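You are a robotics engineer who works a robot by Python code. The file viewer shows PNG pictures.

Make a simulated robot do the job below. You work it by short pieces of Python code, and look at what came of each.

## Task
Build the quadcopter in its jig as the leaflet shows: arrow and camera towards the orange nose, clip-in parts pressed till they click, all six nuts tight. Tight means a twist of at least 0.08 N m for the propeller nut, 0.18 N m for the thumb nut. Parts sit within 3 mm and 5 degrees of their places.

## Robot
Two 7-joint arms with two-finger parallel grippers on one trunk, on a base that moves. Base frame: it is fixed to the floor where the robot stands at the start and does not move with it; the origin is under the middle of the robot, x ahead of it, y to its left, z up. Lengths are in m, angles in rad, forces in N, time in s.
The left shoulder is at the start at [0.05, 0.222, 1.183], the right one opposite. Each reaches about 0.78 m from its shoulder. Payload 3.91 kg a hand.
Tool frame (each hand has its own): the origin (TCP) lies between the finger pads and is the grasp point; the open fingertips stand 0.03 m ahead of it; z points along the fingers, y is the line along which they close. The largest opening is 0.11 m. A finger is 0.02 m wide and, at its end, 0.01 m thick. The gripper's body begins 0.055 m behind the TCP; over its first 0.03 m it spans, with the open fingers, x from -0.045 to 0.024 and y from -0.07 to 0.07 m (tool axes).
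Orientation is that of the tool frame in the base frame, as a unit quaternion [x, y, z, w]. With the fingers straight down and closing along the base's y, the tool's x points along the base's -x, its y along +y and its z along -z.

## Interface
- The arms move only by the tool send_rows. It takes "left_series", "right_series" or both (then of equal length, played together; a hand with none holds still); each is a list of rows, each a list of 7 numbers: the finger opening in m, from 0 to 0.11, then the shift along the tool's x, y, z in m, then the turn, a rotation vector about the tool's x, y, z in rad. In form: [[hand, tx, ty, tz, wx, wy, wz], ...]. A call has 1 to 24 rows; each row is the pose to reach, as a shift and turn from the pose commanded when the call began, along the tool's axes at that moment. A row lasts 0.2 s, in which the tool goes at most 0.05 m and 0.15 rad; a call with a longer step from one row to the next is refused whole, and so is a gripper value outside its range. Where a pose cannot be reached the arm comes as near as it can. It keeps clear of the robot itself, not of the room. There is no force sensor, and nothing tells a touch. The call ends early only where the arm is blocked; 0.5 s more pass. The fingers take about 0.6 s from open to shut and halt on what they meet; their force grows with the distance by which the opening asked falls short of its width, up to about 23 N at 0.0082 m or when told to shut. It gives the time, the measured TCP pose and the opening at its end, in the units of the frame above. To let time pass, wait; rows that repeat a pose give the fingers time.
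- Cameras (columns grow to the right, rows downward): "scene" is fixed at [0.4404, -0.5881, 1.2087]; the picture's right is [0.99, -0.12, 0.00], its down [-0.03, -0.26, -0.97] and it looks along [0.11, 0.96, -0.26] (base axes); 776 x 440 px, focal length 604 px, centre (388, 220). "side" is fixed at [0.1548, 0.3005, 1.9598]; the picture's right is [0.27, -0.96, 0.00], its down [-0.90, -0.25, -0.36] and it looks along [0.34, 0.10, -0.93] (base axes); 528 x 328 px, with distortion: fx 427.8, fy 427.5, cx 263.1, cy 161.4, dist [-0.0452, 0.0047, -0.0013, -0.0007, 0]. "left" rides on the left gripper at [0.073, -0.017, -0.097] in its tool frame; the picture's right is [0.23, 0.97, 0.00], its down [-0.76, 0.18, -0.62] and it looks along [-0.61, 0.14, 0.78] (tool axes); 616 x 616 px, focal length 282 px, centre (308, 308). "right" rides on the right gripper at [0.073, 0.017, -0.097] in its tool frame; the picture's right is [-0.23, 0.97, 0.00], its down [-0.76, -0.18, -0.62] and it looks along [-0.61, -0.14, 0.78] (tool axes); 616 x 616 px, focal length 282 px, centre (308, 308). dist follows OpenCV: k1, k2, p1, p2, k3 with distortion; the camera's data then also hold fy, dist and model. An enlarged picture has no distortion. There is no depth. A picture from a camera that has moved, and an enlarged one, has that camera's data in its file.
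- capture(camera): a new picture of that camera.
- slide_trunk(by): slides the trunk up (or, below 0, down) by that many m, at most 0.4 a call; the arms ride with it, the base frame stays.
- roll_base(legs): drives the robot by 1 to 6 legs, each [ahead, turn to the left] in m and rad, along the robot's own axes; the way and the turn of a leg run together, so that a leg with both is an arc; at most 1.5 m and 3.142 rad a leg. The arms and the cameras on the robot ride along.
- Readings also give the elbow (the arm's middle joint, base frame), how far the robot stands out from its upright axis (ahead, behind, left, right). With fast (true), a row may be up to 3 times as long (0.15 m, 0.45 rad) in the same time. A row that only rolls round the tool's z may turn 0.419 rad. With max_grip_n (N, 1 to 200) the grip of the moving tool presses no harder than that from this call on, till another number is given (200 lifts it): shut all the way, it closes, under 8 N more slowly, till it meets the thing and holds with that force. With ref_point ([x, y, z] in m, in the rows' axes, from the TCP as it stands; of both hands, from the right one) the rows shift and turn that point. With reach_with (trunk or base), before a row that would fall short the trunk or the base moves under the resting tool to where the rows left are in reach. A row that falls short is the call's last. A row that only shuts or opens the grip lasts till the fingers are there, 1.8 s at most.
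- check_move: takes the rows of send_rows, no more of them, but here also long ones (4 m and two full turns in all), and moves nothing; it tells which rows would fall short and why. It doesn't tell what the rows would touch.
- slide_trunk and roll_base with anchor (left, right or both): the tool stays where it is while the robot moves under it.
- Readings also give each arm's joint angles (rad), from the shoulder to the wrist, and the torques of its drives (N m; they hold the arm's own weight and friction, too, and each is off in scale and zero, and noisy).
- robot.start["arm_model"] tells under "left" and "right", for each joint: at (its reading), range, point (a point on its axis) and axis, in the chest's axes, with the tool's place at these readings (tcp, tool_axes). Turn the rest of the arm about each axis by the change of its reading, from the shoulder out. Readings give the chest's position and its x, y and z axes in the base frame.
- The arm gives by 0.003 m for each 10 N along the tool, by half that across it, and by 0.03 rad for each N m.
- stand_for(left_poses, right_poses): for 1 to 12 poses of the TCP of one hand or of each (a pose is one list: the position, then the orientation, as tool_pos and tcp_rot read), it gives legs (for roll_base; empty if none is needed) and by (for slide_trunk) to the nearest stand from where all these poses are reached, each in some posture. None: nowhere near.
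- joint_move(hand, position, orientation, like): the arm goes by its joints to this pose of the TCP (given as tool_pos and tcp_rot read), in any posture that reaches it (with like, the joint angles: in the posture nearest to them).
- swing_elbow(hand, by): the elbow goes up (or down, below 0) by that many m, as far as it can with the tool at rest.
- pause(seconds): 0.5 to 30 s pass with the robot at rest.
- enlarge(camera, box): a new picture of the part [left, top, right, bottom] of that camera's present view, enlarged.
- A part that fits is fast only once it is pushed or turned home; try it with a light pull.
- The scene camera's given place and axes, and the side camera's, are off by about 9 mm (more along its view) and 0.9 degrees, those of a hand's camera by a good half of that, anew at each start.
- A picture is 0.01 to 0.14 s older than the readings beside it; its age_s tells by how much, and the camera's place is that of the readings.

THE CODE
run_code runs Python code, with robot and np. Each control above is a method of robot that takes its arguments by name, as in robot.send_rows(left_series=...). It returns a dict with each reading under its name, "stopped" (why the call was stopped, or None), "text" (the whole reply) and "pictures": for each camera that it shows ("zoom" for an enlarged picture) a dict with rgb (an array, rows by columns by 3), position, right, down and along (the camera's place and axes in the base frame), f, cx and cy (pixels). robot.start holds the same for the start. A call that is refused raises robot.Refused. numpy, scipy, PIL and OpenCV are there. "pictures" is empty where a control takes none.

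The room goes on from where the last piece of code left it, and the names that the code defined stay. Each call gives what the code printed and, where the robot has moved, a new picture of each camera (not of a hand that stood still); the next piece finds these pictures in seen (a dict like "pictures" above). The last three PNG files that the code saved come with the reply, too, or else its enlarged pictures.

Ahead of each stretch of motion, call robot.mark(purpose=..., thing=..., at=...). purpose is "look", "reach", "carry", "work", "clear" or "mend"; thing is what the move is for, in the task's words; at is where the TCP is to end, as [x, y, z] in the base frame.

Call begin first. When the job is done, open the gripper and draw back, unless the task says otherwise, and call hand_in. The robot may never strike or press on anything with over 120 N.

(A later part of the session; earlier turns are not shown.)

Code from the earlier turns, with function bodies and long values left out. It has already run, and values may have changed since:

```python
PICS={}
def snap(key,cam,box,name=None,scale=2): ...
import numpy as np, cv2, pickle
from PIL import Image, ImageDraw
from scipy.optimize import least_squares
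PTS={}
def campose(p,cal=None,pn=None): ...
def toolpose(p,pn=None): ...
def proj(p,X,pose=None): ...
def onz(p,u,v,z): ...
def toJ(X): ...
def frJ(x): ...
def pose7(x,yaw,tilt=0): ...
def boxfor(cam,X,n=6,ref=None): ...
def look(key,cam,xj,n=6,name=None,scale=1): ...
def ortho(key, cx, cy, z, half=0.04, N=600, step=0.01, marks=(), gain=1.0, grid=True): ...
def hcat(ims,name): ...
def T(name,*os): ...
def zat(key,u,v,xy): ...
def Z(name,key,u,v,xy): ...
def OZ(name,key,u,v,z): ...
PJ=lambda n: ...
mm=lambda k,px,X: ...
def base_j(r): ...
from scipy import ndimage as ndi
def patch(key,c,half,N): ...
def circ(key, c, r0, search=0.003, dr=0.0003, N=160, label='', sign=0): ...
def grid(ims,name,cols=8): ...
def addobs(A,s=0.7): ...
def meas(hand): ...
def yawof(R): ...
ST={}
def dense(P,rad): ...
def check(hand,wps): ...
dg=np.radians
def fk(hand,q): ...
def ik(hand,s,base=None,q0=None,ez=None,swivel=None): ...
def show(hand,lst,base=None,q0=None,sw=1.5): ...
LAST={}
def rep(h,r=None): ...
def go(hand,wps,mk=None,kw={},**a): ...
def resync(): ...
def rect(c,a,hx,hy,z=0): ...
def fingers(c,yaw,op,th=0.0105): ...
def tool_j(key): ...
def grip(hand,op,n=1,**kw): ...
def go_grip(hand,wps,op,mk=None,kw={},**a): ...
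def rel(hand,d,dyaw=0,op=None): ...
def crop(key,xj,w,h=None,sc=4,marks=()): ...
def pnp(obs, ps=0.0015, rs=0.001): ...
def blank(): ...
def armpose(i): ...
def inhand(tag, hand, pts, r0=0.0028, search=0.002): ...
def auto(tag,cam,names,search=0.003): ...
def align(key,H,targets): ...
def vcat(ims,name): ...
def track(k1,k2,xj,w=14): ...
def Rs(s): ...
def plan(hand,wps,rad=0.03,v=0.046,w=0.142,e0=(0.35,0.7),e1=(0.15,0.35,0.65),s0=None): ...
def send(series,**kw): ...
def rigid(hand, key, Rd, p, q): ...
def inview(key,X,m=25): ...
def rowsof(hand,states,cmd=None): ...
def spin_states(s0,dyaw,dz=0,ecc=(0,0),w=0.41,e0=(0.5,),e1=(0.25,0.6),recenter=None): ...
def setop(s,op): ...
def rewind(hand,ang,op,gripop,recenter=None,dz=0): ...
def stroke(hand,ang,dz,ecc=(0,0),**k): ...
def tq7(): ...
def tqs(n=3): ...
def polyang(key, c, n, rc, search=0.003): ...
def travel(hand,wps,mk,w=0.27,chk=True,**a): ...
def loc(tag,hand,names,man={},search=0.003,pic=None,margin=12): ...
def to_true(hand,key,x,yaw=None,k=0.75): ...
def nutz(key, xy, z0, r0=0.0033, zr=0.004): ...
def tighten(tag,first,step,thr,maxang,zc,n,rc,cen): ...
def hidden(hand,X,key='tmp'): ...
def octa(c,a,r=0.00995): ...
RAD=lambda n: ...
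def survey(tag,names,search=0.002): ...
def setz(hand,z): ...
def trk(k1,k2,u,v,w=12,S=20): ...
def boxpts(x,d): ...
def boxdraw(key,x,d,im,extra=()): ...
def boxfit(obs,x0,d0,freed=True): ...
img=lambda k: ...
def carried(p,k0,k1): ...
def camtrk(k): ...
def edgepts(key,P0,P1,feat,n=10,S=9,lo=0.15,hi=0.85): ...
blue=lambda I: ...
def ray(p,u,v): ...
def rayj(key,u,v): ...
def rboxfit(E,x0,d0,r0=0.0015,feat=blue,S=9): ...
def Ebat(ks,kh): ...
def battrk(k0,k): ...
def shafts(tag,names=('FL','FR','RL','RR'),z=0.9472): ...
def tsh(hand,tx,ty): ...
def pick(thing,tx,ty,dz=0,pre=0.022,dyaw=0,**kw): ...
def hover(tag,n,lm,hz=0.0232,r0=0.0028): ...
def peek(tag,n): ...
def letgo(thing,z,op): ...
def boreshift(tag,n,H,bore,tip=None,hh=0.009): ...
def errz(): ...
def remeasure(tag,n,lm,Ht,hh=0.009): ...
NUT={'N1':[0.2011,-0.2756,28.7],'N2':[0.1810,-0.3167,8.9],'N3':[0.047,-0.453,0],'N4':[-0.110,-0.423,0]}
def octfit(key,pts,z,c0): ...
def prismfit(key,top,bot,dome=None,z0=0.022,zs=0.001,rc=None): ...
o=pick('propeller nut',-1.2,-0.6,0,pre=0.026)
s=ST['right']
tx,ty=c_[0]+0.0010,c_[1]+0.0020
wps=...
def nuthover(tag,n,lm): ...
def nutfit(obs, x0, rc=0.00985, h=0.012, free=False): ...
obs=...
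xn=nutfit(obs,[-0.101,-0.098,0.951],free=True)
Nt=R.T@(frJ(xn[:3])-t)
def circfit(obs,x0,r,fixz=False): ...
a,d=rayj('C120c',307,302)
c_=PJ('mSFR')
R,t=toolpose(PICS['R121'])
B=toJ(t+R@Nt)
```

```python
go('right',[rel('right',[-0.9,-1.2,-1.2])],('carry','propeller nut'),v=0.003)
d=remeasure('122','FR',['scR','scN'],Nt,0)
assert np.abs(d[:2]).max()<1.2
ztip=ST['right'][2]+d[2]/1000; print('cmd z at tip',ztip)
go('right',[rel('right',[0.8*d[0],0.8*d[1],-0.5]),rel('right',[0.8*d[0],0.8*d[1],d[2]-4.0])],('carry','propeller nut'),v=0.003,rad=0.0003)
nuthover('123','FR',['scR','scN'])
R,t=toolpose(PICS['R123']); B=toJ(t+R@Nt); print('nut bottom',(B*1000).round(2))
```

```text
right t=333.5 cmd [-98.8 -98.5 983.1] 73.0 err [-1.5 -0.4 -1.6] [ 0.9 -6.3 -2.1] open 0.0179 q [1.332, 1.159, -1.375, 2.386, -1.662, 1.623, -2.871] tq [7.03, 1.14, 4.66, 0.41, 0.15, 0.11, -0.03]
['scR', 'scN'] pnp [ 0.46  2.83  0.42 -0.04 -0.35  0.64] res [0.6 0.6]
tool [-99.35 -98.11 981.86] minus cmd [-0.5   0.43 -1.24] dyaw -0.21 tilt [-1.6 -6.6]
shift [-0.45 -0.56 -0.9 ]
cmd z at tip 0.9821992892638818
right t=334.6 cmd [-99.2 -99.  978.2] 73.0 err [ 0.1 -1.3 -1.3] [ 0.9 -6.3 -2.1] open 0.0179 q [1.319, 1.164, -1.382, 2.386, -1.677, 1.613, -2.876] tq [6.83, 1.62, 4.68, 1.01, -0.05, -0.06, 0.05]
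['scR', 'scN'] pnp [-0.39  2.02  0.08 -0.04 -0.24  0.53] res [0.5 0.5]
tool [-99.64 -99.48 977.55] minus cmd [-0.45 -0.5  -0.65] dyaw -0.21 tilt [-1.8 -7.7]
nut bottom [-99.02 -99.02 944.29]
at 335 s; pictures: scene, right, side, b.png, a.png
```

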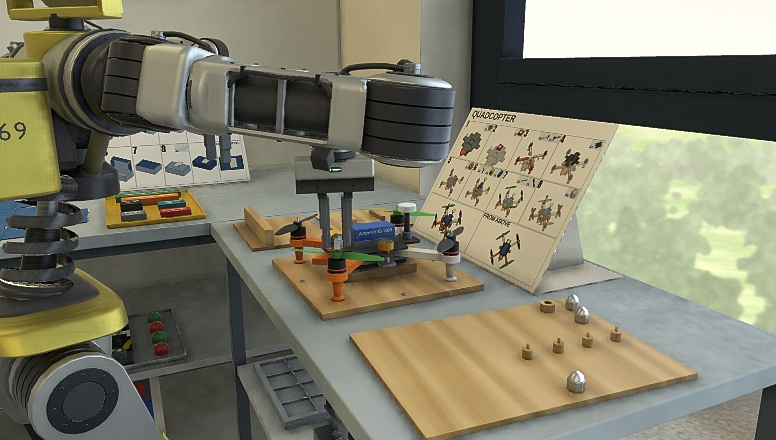

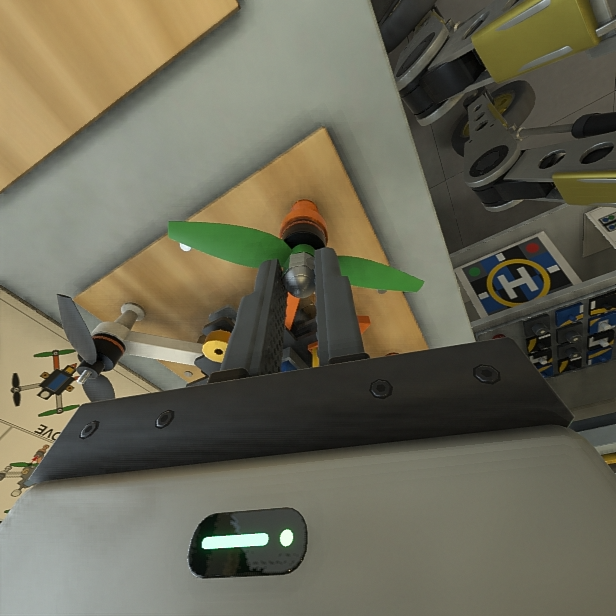

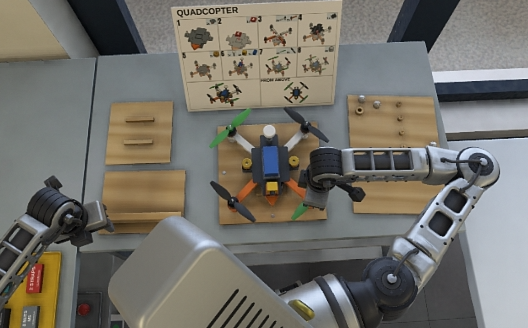

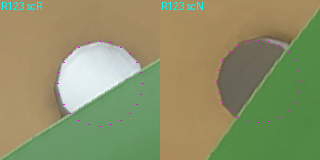

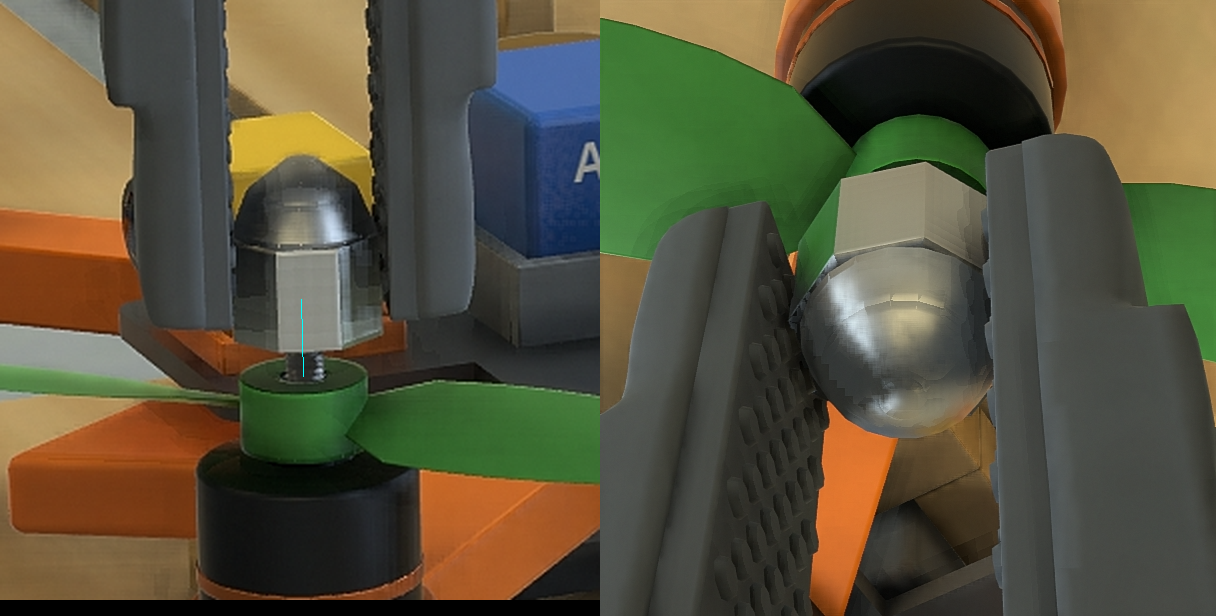

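```python
go('right',[rel('right',[-0.2,0.3,-5.0])],('carry','propeller nut'),v=0.003)
nuthover('124','FR',['scR','scN'])
R,t=toolpose(PICS['R124']); B=toJ(t+R@Nt); print('nut bottom',(B*1000).round(2))
un=proj('C123',frJ(PJ('mSFR'))).astype(int)-150
print(trk('C123','C124',un[0]+154,un[1]+125,20,24),'hub',trk('C123','C124',un[0]+152,un[1]+225,20,8))
for a_ in (330,):
    st=spin_states(ST['right'],-dg(a_),-0.0008,Nt[:2]); print(len(st),robot.check_move(right_series=rowsof('right',st))['text'])
print(LAST['r']['text'].split('right joints allow')[1][:60])
```

```text
right t=335.7 cmd [-99.4 -98.7 973.2] 73.0 err [-0.6 -0.5  1.7] [-1.8 -5.4 -7.8] open 0.0179 q [1.312, 1.159, -1.388, 2.386, -1.688, 1.609, -2.869] tq [5.93, 0.42, 3.28, 1.37, 0.2, -0.23, 0.06]
['scR', 'scN'] pnp [-0.15  1.52  0.66  0.   -0.17  0.34] res [0.3 0.3]
tool [-100.49  -98.57  974.69] minus cmd [-1.09  0.11  1.49] dyaw -0.25 tilt [-0.7 -7.2]
nut bottom [-99.88 -98.07 941.43]
(np.float64(-3.75), np.float64(-11.25), 0.96) hub (np.float64(-3.0), np.float64(-0.75), 0.99)
16 every row is in reach
 a turn about the tool's z of: [5.76, 0.0]
trunk travel left
at 336 s; pictures: scene, side, b.png, a.png
```

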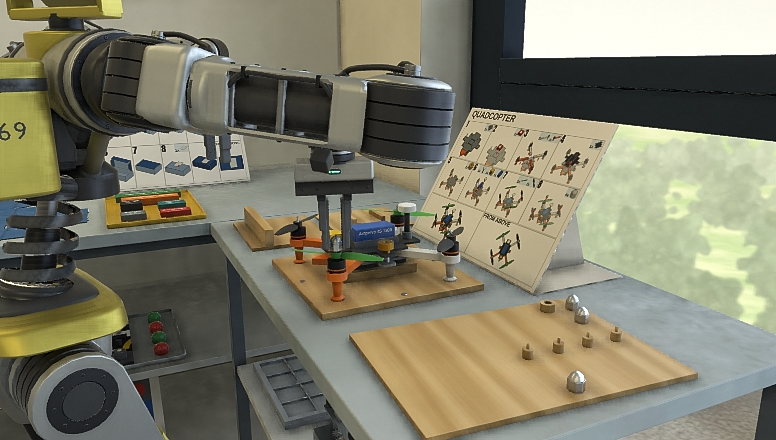

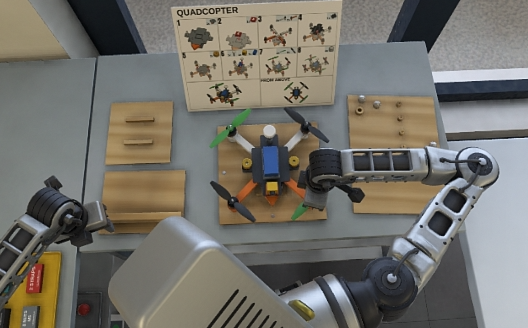

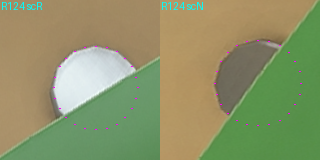

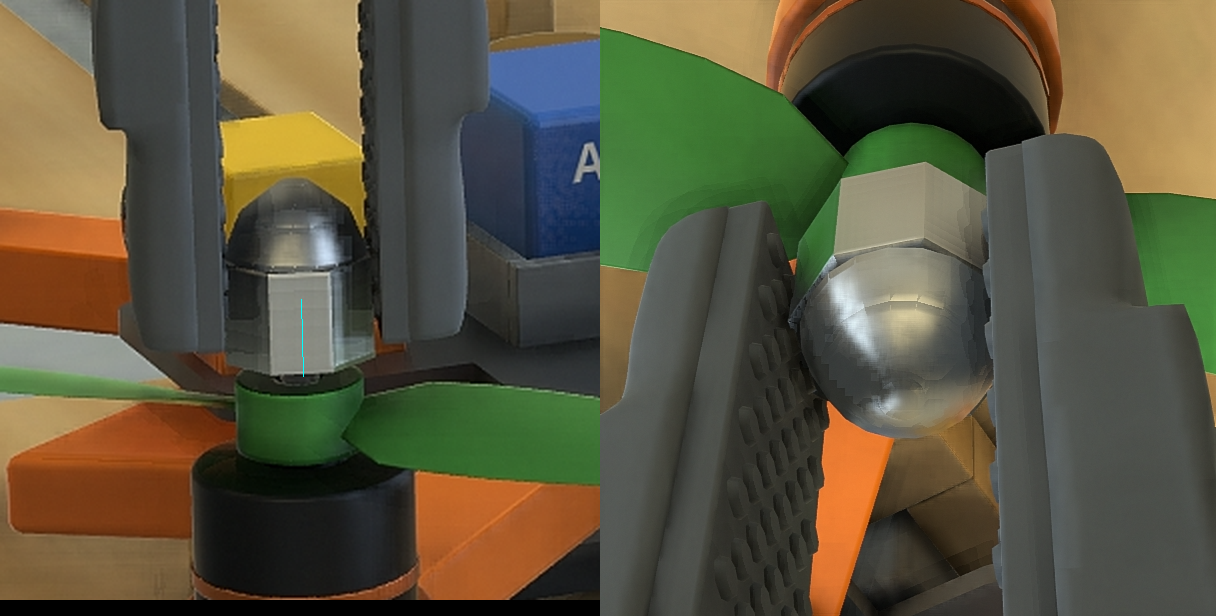

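```python
def markw(thing='propeller nut',p='work'): robot.mark(purpose=p,thing=thing,at=[round(float(v),4) for v in frJ(ST['right'][:3])])
markw(); stroke('right',dg(327),-0.0007,Nt[:2])
look('C125','scene',PJ('mSFR'),6); snap('R125','right',[250,225,353,328],None,1)
hcat([crop('C124',PJ('mSFR'),200,300,2),crop('C125',PJ('mSFR'),200,300,2),img('R125')],'a.png')
```

```text
right t=339.2 cmd [-99.1 -98.8 972.5] -254.0 err [-0.5 -1.2  0.6] [ 1.2 -7.1  4.6] open 0.0179 q [1.187, 1.148, -1.244, 2.384, -1.702, 1.665, 2.817] tq [4.71, 1.98, 3.34, 0.06, -0.12, -0.01, 0.05]
at 339 s; pictures: scene, right, side, a.png
```

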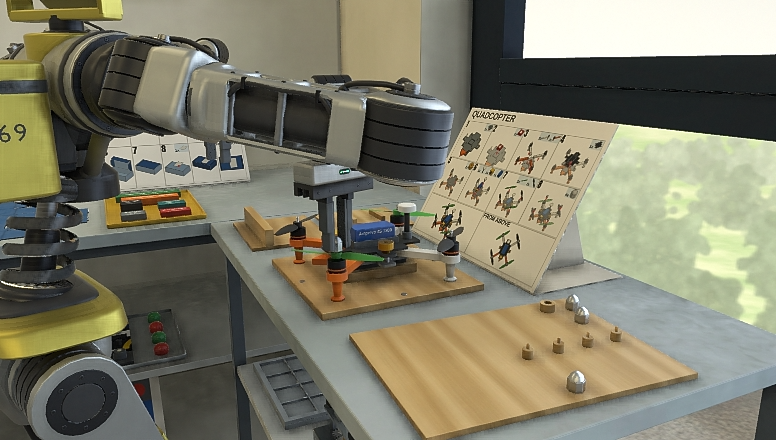

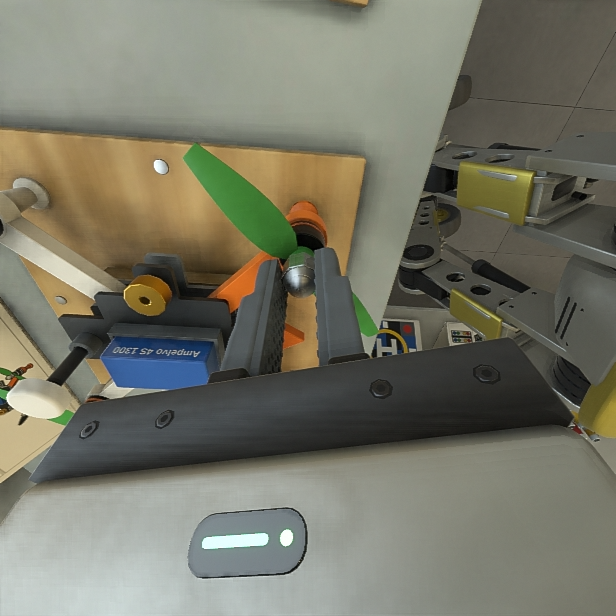

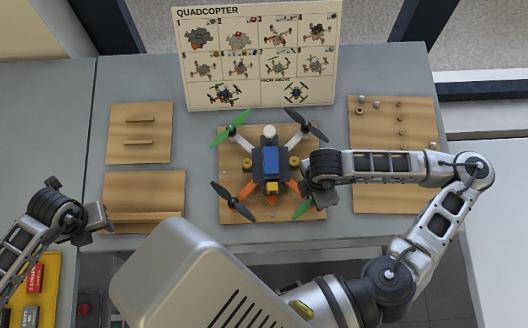

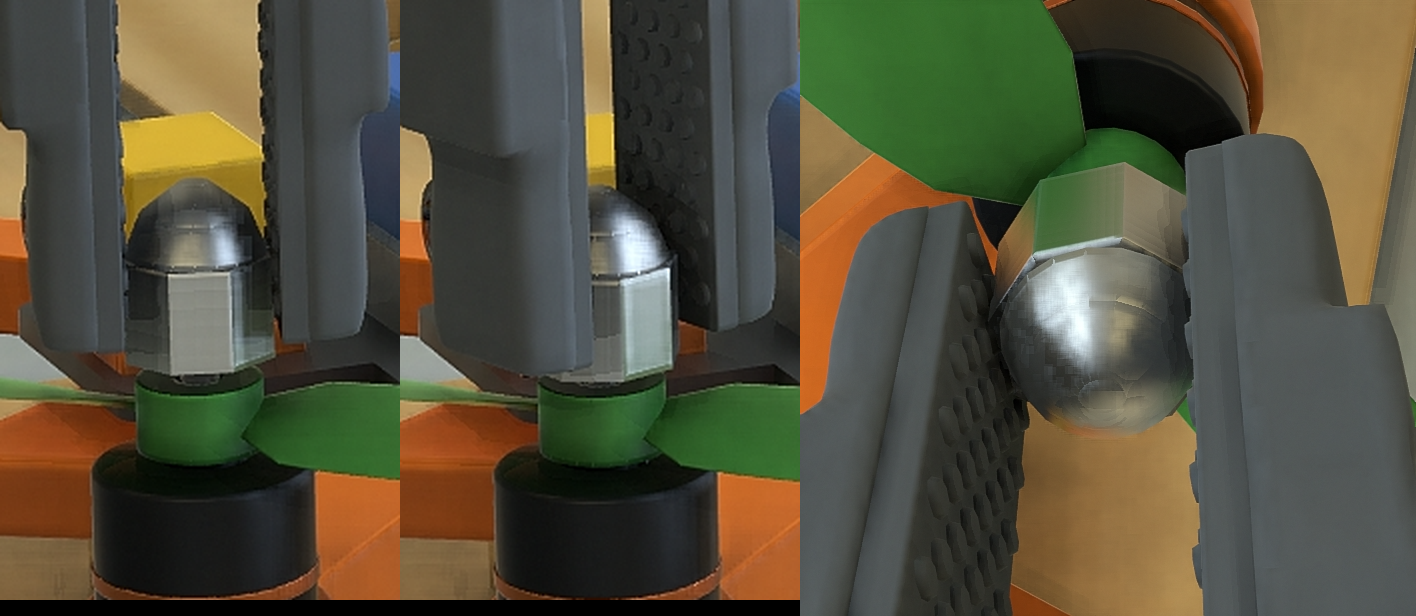

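```python
markw(); rewind('right',dg(315),0.030,0.0,recenter=tsh('right',-0.6,-0.2)/1000,dz=0.0016)
look('C126','scene',PJ('mSFR'),6); snap('R126','right',[250,225,353,328],None,1)
hcat([crop('C125',PJ('mSFR'),200,300,2),crop('C126',PJ('mSFR'),200,300,2),img('R126')],'a.png')
```

```text
right t=343.6 cmd [-99.  -98.2 974.1] 61.0 err [-1.8 -2.   0.8] [ 7.3 -7.9  3.6] open 0.0179 q [1.318, 1.169, -1.379, 2.389, -1.676, 1.607, -2.672] tq [6.75, 1.55, 4.36, 0.73, 0.02, 0.0, 0.03]
at 344 s; pictures: scene, right, side, a.png
```

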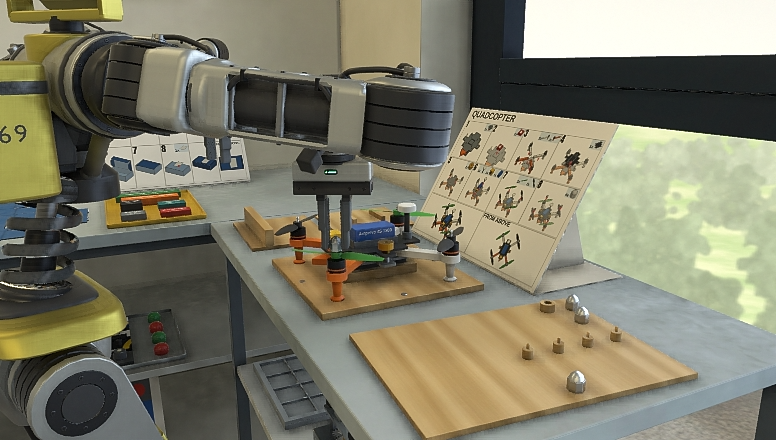

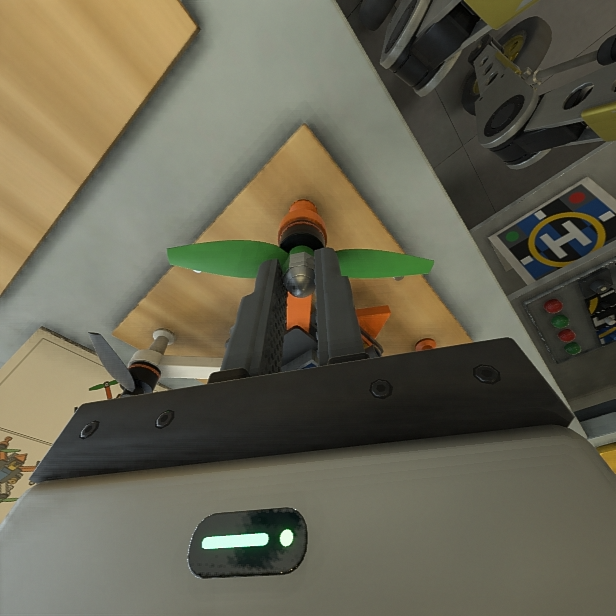

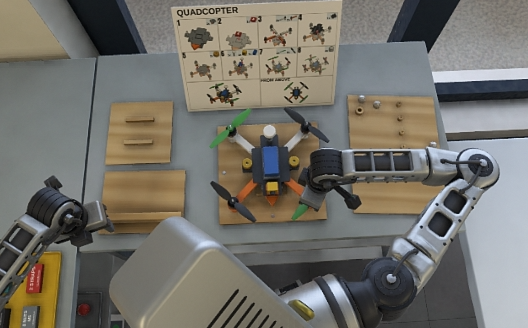

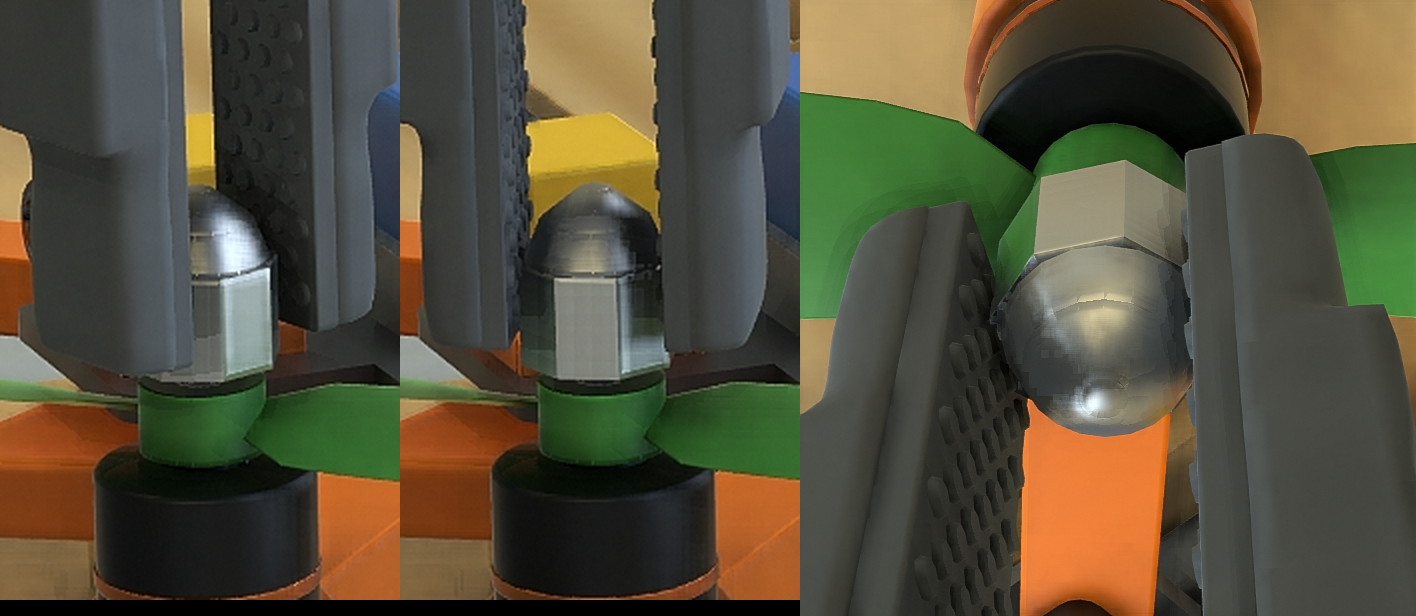

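```python
GP=0.0140
def cyc(tag,n,dz=-0.0008,ecc=(-0.0003,0)):
    markw(); stroke('right',dg(315),dz,ecc); tq=tq7(); o1=LAST['r']['right_opening']
    rewind('right',dg(315),0.030,GP,dz=0.0001)
    look('C'+tag,'scene',PJ('mS'+n),6); snap('R'+tag,'right',[250,225,353,328],None,1); print(tag,'end torque',tq,'opening',o1)
cyc('127','FR'); cyc('128','FR')
hcat([crop(k,PJ('mSFR'),130,200,3) for k in('C126','C127','C128')]+[img('R128')],'a.png')
```

```text
right t=347.2 cmd [-98.8 -98.2 973.3] -254.0 err [-2.1 -1.9  0. ] [ 1.2 -7.1 -3.4] open 0.0179 q [1.189, 1.15, -1.243, 2.384, -1.698, 1.665, 2.826] tq [5.18, 2.17, 3.78, 0.9, 0.14, -0.02, -0.02]
right t=351.7 cmd [-98.8 -98.2 973.4] 61.0 err [-0.1 -0.8 -0.1] [ 6.6 -6.   2.1] open 0.0181 q [1.311, 1.164, -1.375, 2.382, -1.679, 1.609, -2.677] tq [7.24, 1.69, 5.01, 0.38, -0.02, 0.05, -0.02]
127 end torque -0.02 opening 0.0179
right t=355.7 cmd [-98.6 -98.2 972.6] -254.0 err [-1.  -0.3  0. ] [-0.2 -5.7 -1.6] open 0.0181 q [1.192, 1.147, -1.26, 2.382, -1.709, 1.655, 2.822] tq [8.13, 2.28, 5.09, 1.27, 0.0, 0.03, -0.02]
right t=360.7 cmd [-98.6 -98.2 972.7] 61.0 err [-1.2 -1.2 -0.2] [ 7.  -1.6  3.6] open 0.0181 q [1.311, 1.164, -1.384, 2.381, -1.681, 1.602, -2.677] tq [7.04, 1.97, 4.43, 1.29, 0.05, 0.0, 0.05]
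128 end torque -0.02 opening 0.0181
at 361 s; pictures: scene, side, a.png
```

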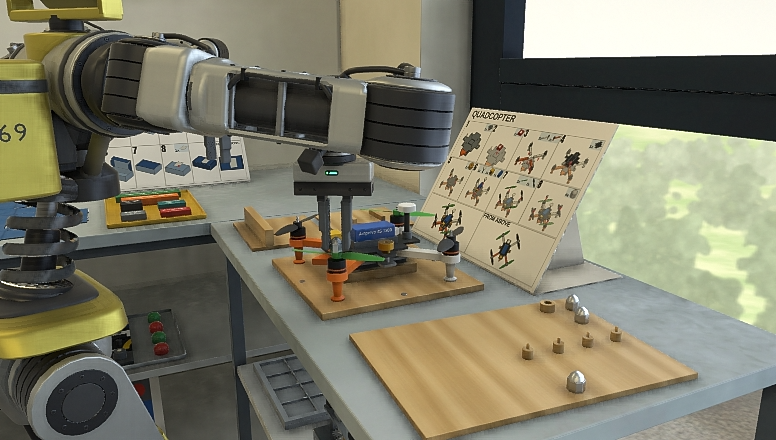

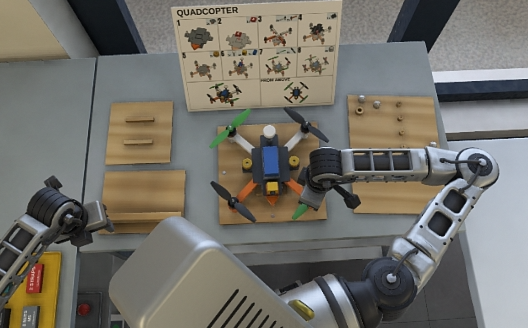

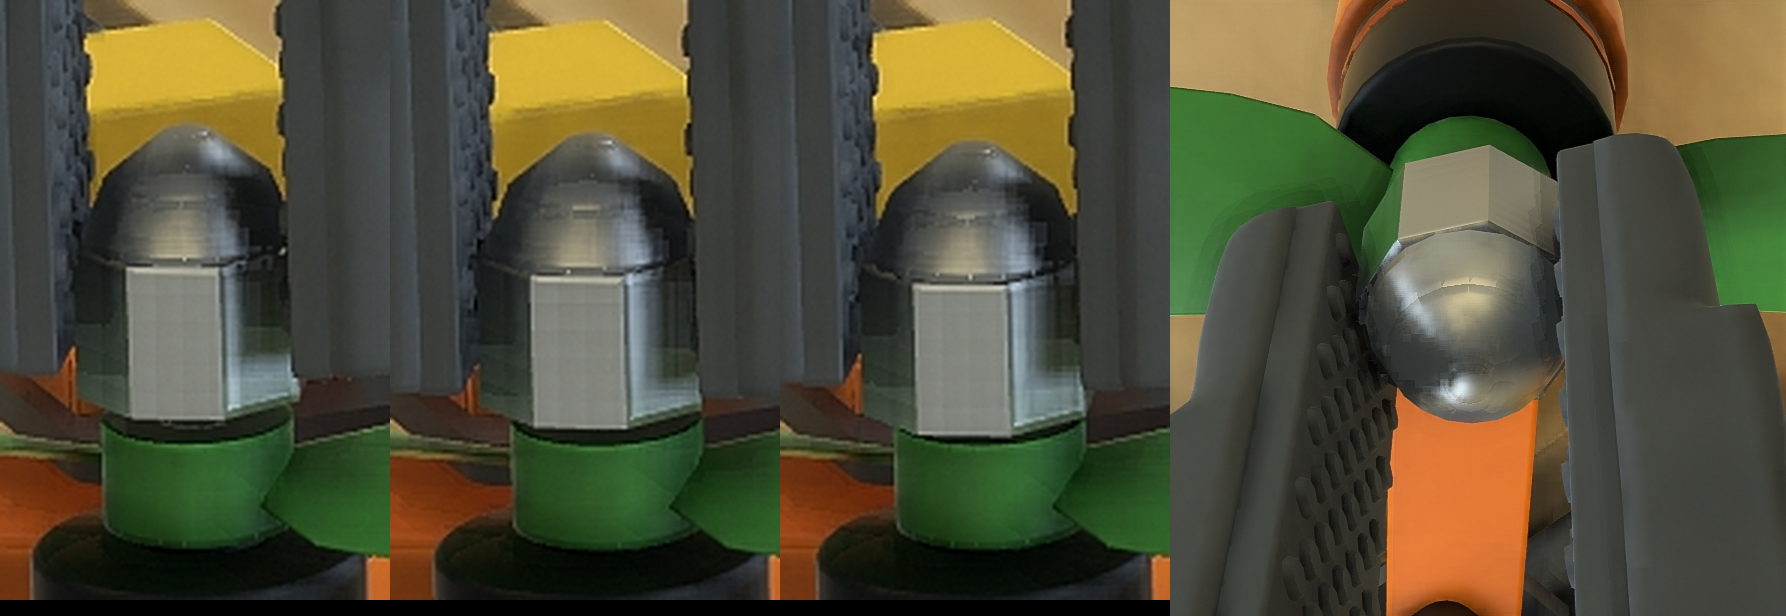

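```python
cyc('129','FR',ecc=(0.0004,0))
hcat([crop(k,PJ('mSFR'),130,200,3) for k in('C128','C129')]+[img('R129')],'a.png')
```

```text
right t=364.4 cmd [-98.9 -98.2 971.9] -254.0 err [ 0.2 -1.8  0. ] [ 4.1 -7.2 -1.6] open 0.0181 q [1.199, 1.152, -1.269, 2.382, -1.707, 1.648, 2.824] tq [6.3, 2.12, 3.9, 1.31, 0.19, 0.09, 0.08]
right t=368.8 cmd [-98.9 -98.2 972. ] 61.0 err [-1.4 -1.   0.1] [ 4.  -4.9  2.1] open 0.0181 q [1.279, 1.162, -1.365, 2.382, -1.698, 1.604, -2.674] tq [7.16, 2.09, 4.33, 0.63, 0.13, -0.01, -0.09]
129 end torque 0.08 opening 0.0181
at 369 s; pictures: scene, side, a.png
```

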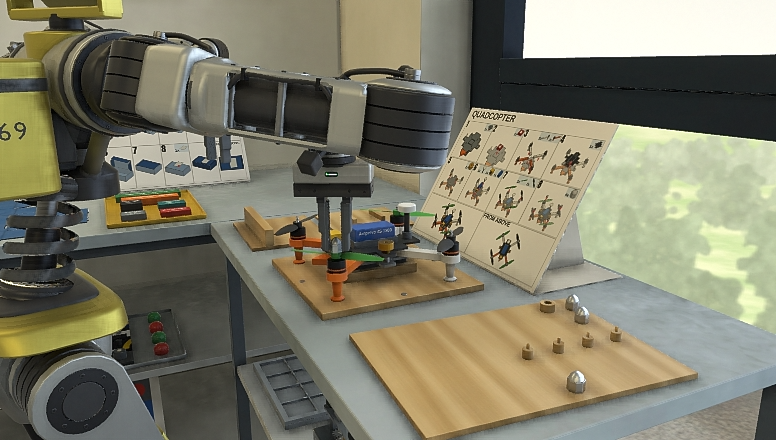

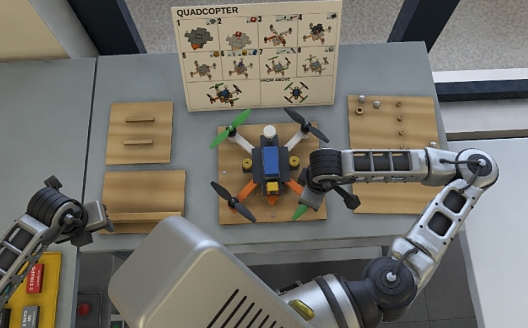

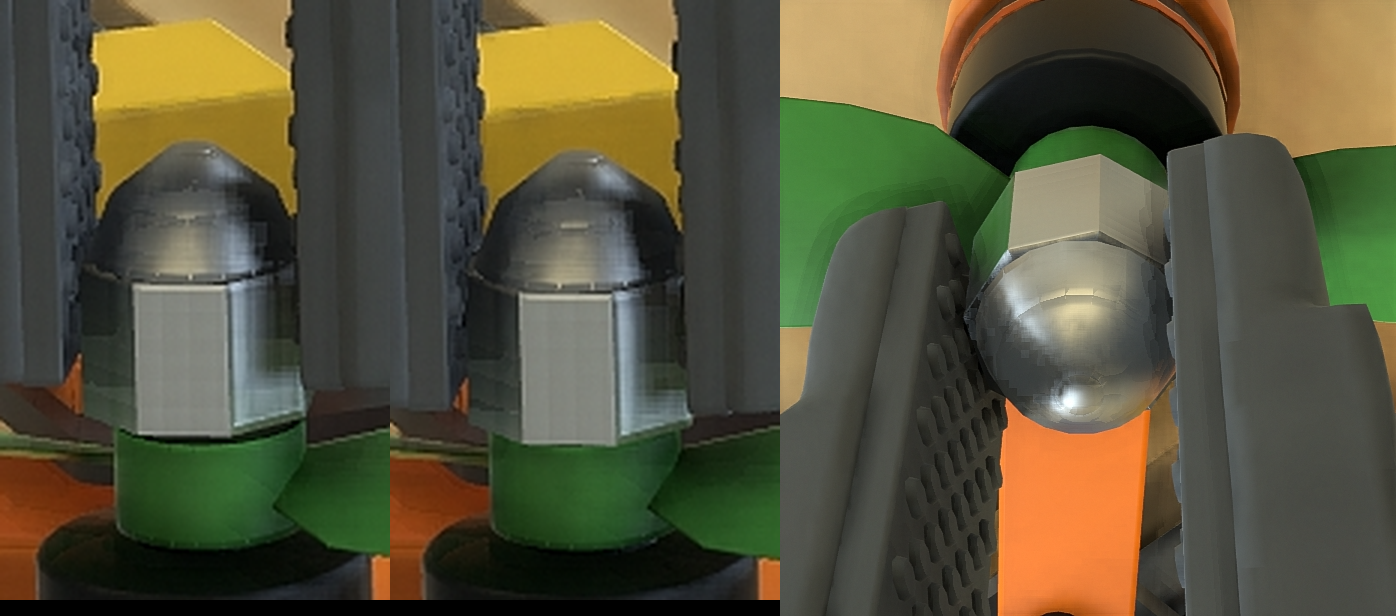

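```python
def tstep(tag,a_,dz=0,ecc=(0,0)):
    markw(); stroke('right',dg(a_),dz,ecc,e0=(0.6,),e1=(0.4,)); snap('R'+tag,'right',[250,225,353,328],None,1)
    print(tag,'torque',tq7(),'opening',LAST['r']['right_opening']); I=img('R'+tag).crop((150,80,450,460)); ImageDraw.Draw(I).text((3,3),tag,fill=(255,255,0)); return I
ims=[tstep('130a',165,-0.0004)]
for i,a_ in enumerate((35,35)):
    if LAST['r']['right_opening']>0.0186: break
    ims.append(tstep('130'+'bc'[i],a_))
hcat(ims,'a.png')
```

```text
right t=371.1 cmd [-98.9 -98.2 971.6] -104.0 err [-1.4 -1.1  0.2] [ 6.4 -3.4  0.7] open 0.0181 q [1.251, 1.161, -1.321, 2.382, -1.693, 1.625, 0.202] tq [7.15, 1.92, 4.94, -0.31, -0.52, 0.2, 0.16]
130a torque 0.16 opening 0.0181
right t=372.0 cmd [-98.9 -98.2 971.6] -139.0 err [-1.4 -1.   0.2] [ 5.1 -5.1 -1.1] open 0.0193 q [1.243, 1.157, -1.318, 2.384, -1.7, 1.627, 0.815] tq [6.87, 1.88, 4.73, 0.75, 0.07, 0.15, -0.02]
130b torque -0.02 opening 0.0193
at 372 s; pictures: scene, right, side, a.png
```

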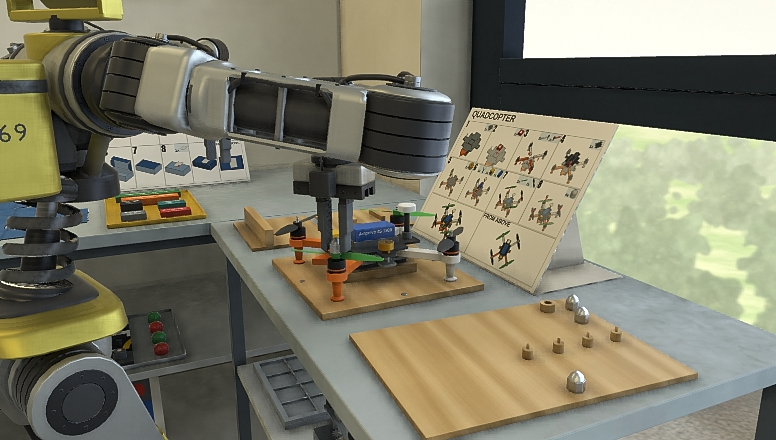

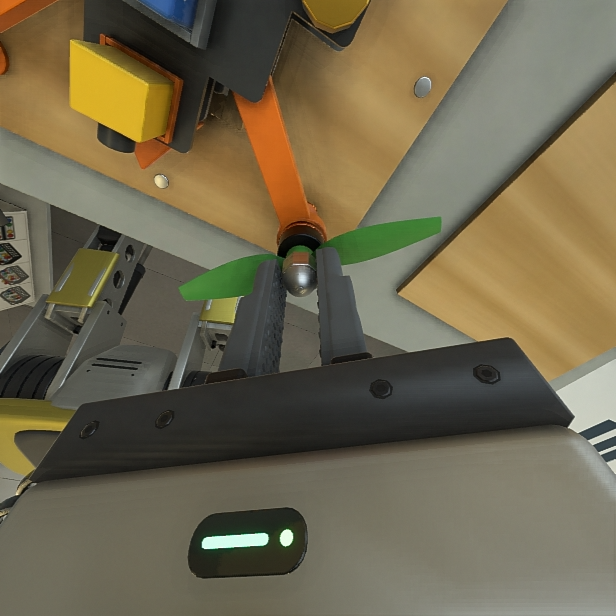

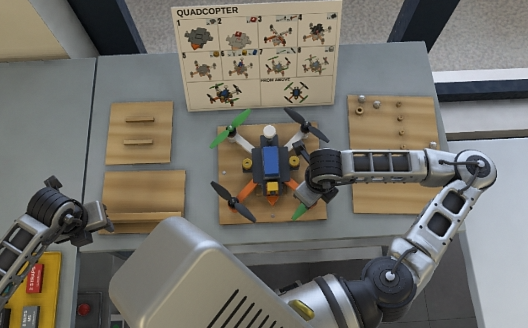

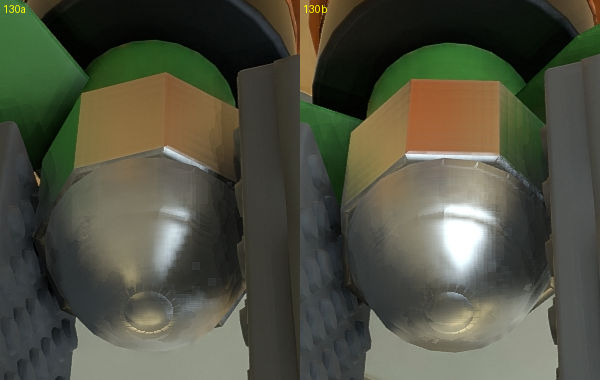

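```python
ims.append(tstep('130c',25))
def nutang(key):
    # heading of the nut's corners in the jig frame, from the vertical edges of its near faces
    p=PICS[key]; R,t=toolpose(p); f=np.log(np.asarray(p['rgb']).astype(float)+20); gx=np.abs(ndi.gaussian_filter(f,(2,1.2,0),order=(0,1,0))).sum(-1)
    best=[]
    for a in np.arange(0,45,0.5):
        an=dg(a)+np.arange(8)*np.pi/4; an=an[np.cos(an-0.23)>0.72]; s=[]
        for y0 in np.arange(-0.0004,0.00041,0.0002):
            sc=[ndi.map_coordinates(gx,(proj(key,t+(R@np.c_[np.full(6,0.0099*np.cos(b)),np.full(6,y0-0.0001+0.0099*np.sin(b)),np.linspace(0.024,0.031,6)].T).T)-.5).T[::-1],order=1).mean() for b in an]
            s.append(np.mean(np.sqrt(sc)))
        best.append(max(s))
    a=np.arange(0,45,0.5)[np.argmax(best)]; return a,(np.degrees(yawof(R))-a)%45
for k in('R129','R130a','R130b','R130c'): print(k,nutang(k))
hcat(ims,'a.png')
```

```text
right t=372.9 cmd [-98.9 -98.2 971.6] -164.0 err [-1.2 -0.7 -1.5] [ 1.9 -4.1  1.8] open 0.0191 q [1.222, 1.152, -1.295, 2.388, -1.705, 1.639, 1.257] tq [6.45, 2.13, 4.73, 0.83, 0.04, 0.05, 0.15]
130c torque 0.15 opening 0.0191
R129 (np.float64(25.0), np.float64(35.942474939724804))
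R130a (np.float64(22.5), np.float64(8.449870738826917))
R130b (np.float64(39.5), np.float64(1.3954173102217169))
R130c (np.float64(9.5), np.float64(6.455827914647472))
at 373 s; pictures: scene, right, side, a.png
```

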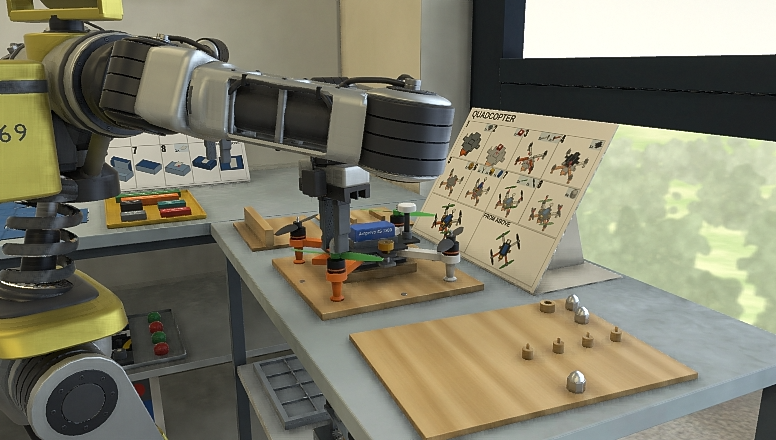

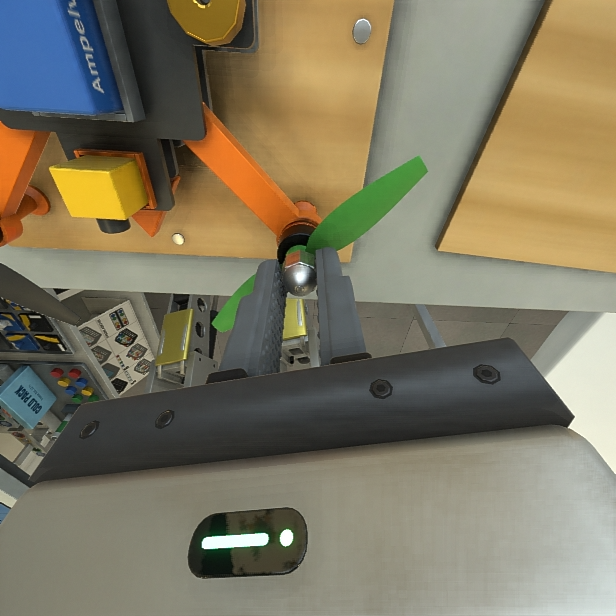

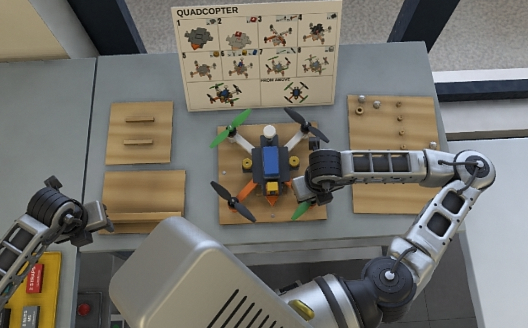

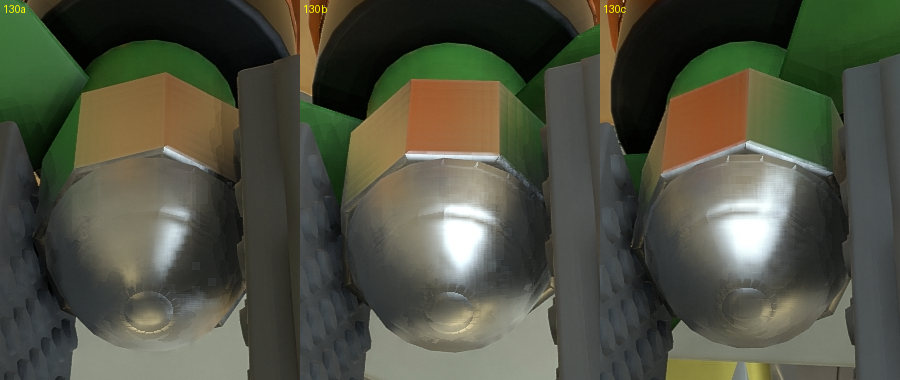

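```python
def release(thing,op):
    markw(thing,'clear'); grip('right',op); return ST['right'].copy()
def nutlook(tag,n):
    v_=NUT[n]; look('C'+tag,'scene',[v_[0],v_[1],0.87],6); snap('R'+tag,'right',[250,225,353,328],None,1)
    t,y,w=tool_j('R'+tag); print((t*1000).round(2),round(np.degrees(y),2))
    hcat([crop('C'+tag,[v_[0],v_[1],0.87],300,300,2),img('R'+tag)],'a.png')
s=release('propeller nut',0.032)
hx,hy=NUT['N3'][0]+0.001,NUT['N3'][1]-0.0005
wps=[[s[0],s[1],1.010,None,0.032],[hx,hy,0.985,dg(-72),0.034],[hx,hy,0.93,dg(-65),0.034],[hx,hy,0.8920,dg(-65),0.034]]
travel('right',wps,('reach','propeller nut'),rad=[0.012,0.04,0.015,0.03],w=0.3)
nutlook('131','N3')
look('C131b','scene',PJ('mSFR'),6); crop('C131b',PJ('mSFR'),300,300,2).save('b.png')
```

```text
right t=373.6 cmd [-98.9 -98.2 971.6] -164.0 err [-1.3 -0.6 -1.5] [ 1.9 -4.1  1.8] open 0.0319 q [1.222, 1.152, -1.295, 2.388, -1.705, 1.639, 1.258] tq [7.19, 2.02, 4.48, 1.19, -0.05, 0.0, 0.02]
right t=376.8 cmd [  48. -455.  892.] -65.0 err [-0.1 -0.1 -0.3] [ 5.9 -5.4  2.4] open 0.034 q [1.0, 1.564, -1.349, 1.314, -1.477, 1.227, -1.95] tq [5.13, 7.43, 4.99, 0.02, 0.05, -0.1, 0.07]
[  47.54 -454.62  890.1 ] -64.93
at 377 s; pictures: scene, right, side, a.png, b.png
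```

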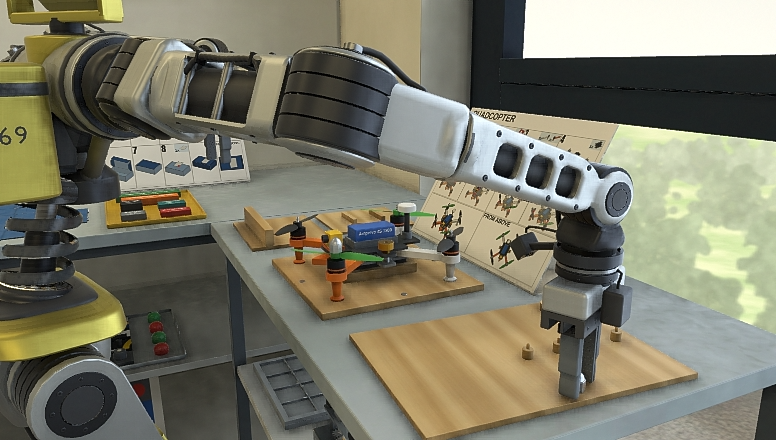

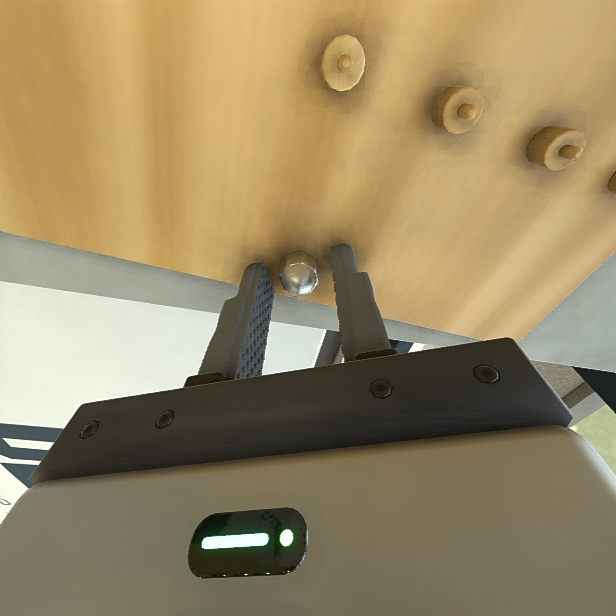

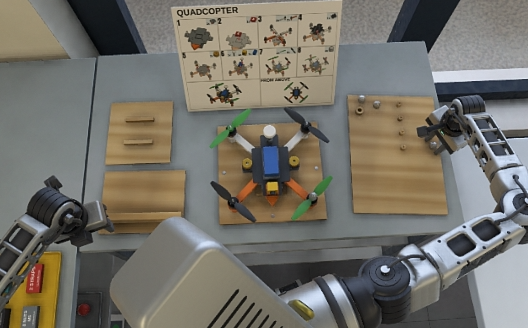

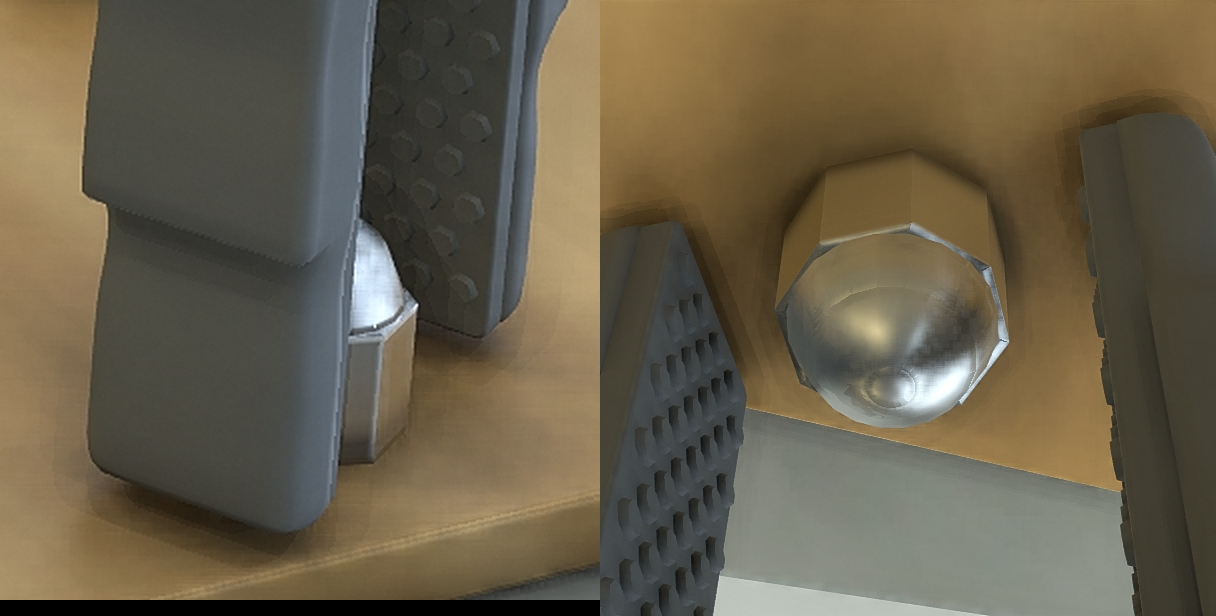

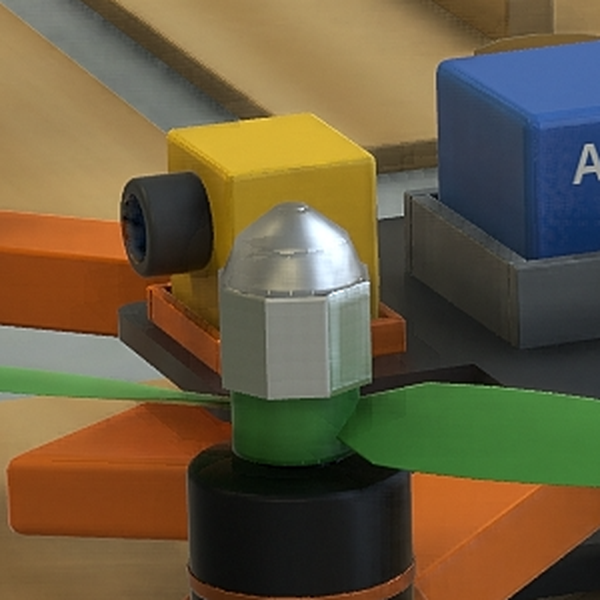

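```python
crop('C131',[NUT['N3'][0],NUT['N3'][1],0.87],300,300,2)
obs=[('R131','b',(226,167)),('R131','b',(312,149)),('R131','t',(220,245)),('R131','t',(312,224)),('R131','t',(389,268)),('C131c','t',(381,338)),('C131c','b',(375,463))]
xn=nutfit(obs,[0.047,-0.4545,0.858],rc=0.0099,h=0.0126)
R,t=toolpose(PICS['R131']); nt=R.T@(frJ(xn[:3])-t)*1000; print('in tool',nt.round(2))
assert np.abs(nt[:2]).max()<3.5
shafts('131',('FL',)); ims=survey('S22',['tnL','tnR'])
o=pick('propeller nut',0.8*nt[0],0.8*nt[1],float(np.clip(33.3-nt[2],0,1.5)),pre=0.026)
assert 0.016<o<0.021
Image.open('a.png').save('c.png')
s=ST['right']; c_=PJ('mSFL'); tx,ty=c_[0]+0.0010,c_[1]+0.0005
E1=(0.04,0.07,0.14,0.3,0.6)
wps=[[s[0],s[1],0.975,dg(-50),None],[-0.02,-0.2,1.010,dg(10),None],[tx,ty,1.008,dg(88),None],[tx,ty,0.9845,dg(88),None]]
travel('right',wps,('carry','propeller nut'),rad=[0.04,0.05,0.012,0.03],e1=E1)
nuthover('132','FL',['scL','scN','tnL'])
```

```text
nut bottom [  47.13 -453.68  857.81] normal 27.0 rc,h [ 9.99 12.64] res 4.0
in tool [ 0.95 -0.2  32.29]
tnL [ -0.03  59.41 929.8 ] r 3.32
tnR [ -0.61 -60.55 929.8 ] r 3.3
right t=377.5 cmd [  47.5 -454.4  893. ] -65.0 err [ 1.1  0.9 -0.7] [ 5.9 -5.4  2.4] open 0.0179 q [1.004, 1.566, -1.346, 1.319, -1.48, 1.234, -1.944] tq [5.24, 6.83, 5.22, -0.63, 0.03, 0.04, -0.03]
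right t=381.8 cmd [-97.8  98.8 984.5] 88.0 err [-0.3  0.  -0.1] [ 7.3 -7.1  1.5] open 0.0179 q [1.419, 0.414, -1.452, 1.93, -1.689, 1.67, -2.852] tq [10.59, 0.47, 5.45, 1.2, -0.02, -0.02, 0.02]
['scL', 'scN', 'tnL'] pnp [-1.72  1.51  0.09  0.22 -0.11  2.51] res [1.4 0.8 0.5]
tool [-99.05  98.88 983.74] minus cmd [-1.21  0.11 -0.76] dyaw 0.12 tilt [ 4.2 -8.1]
at 382 s; pictures: scene, right, side, c.png, b.png, a.png
```

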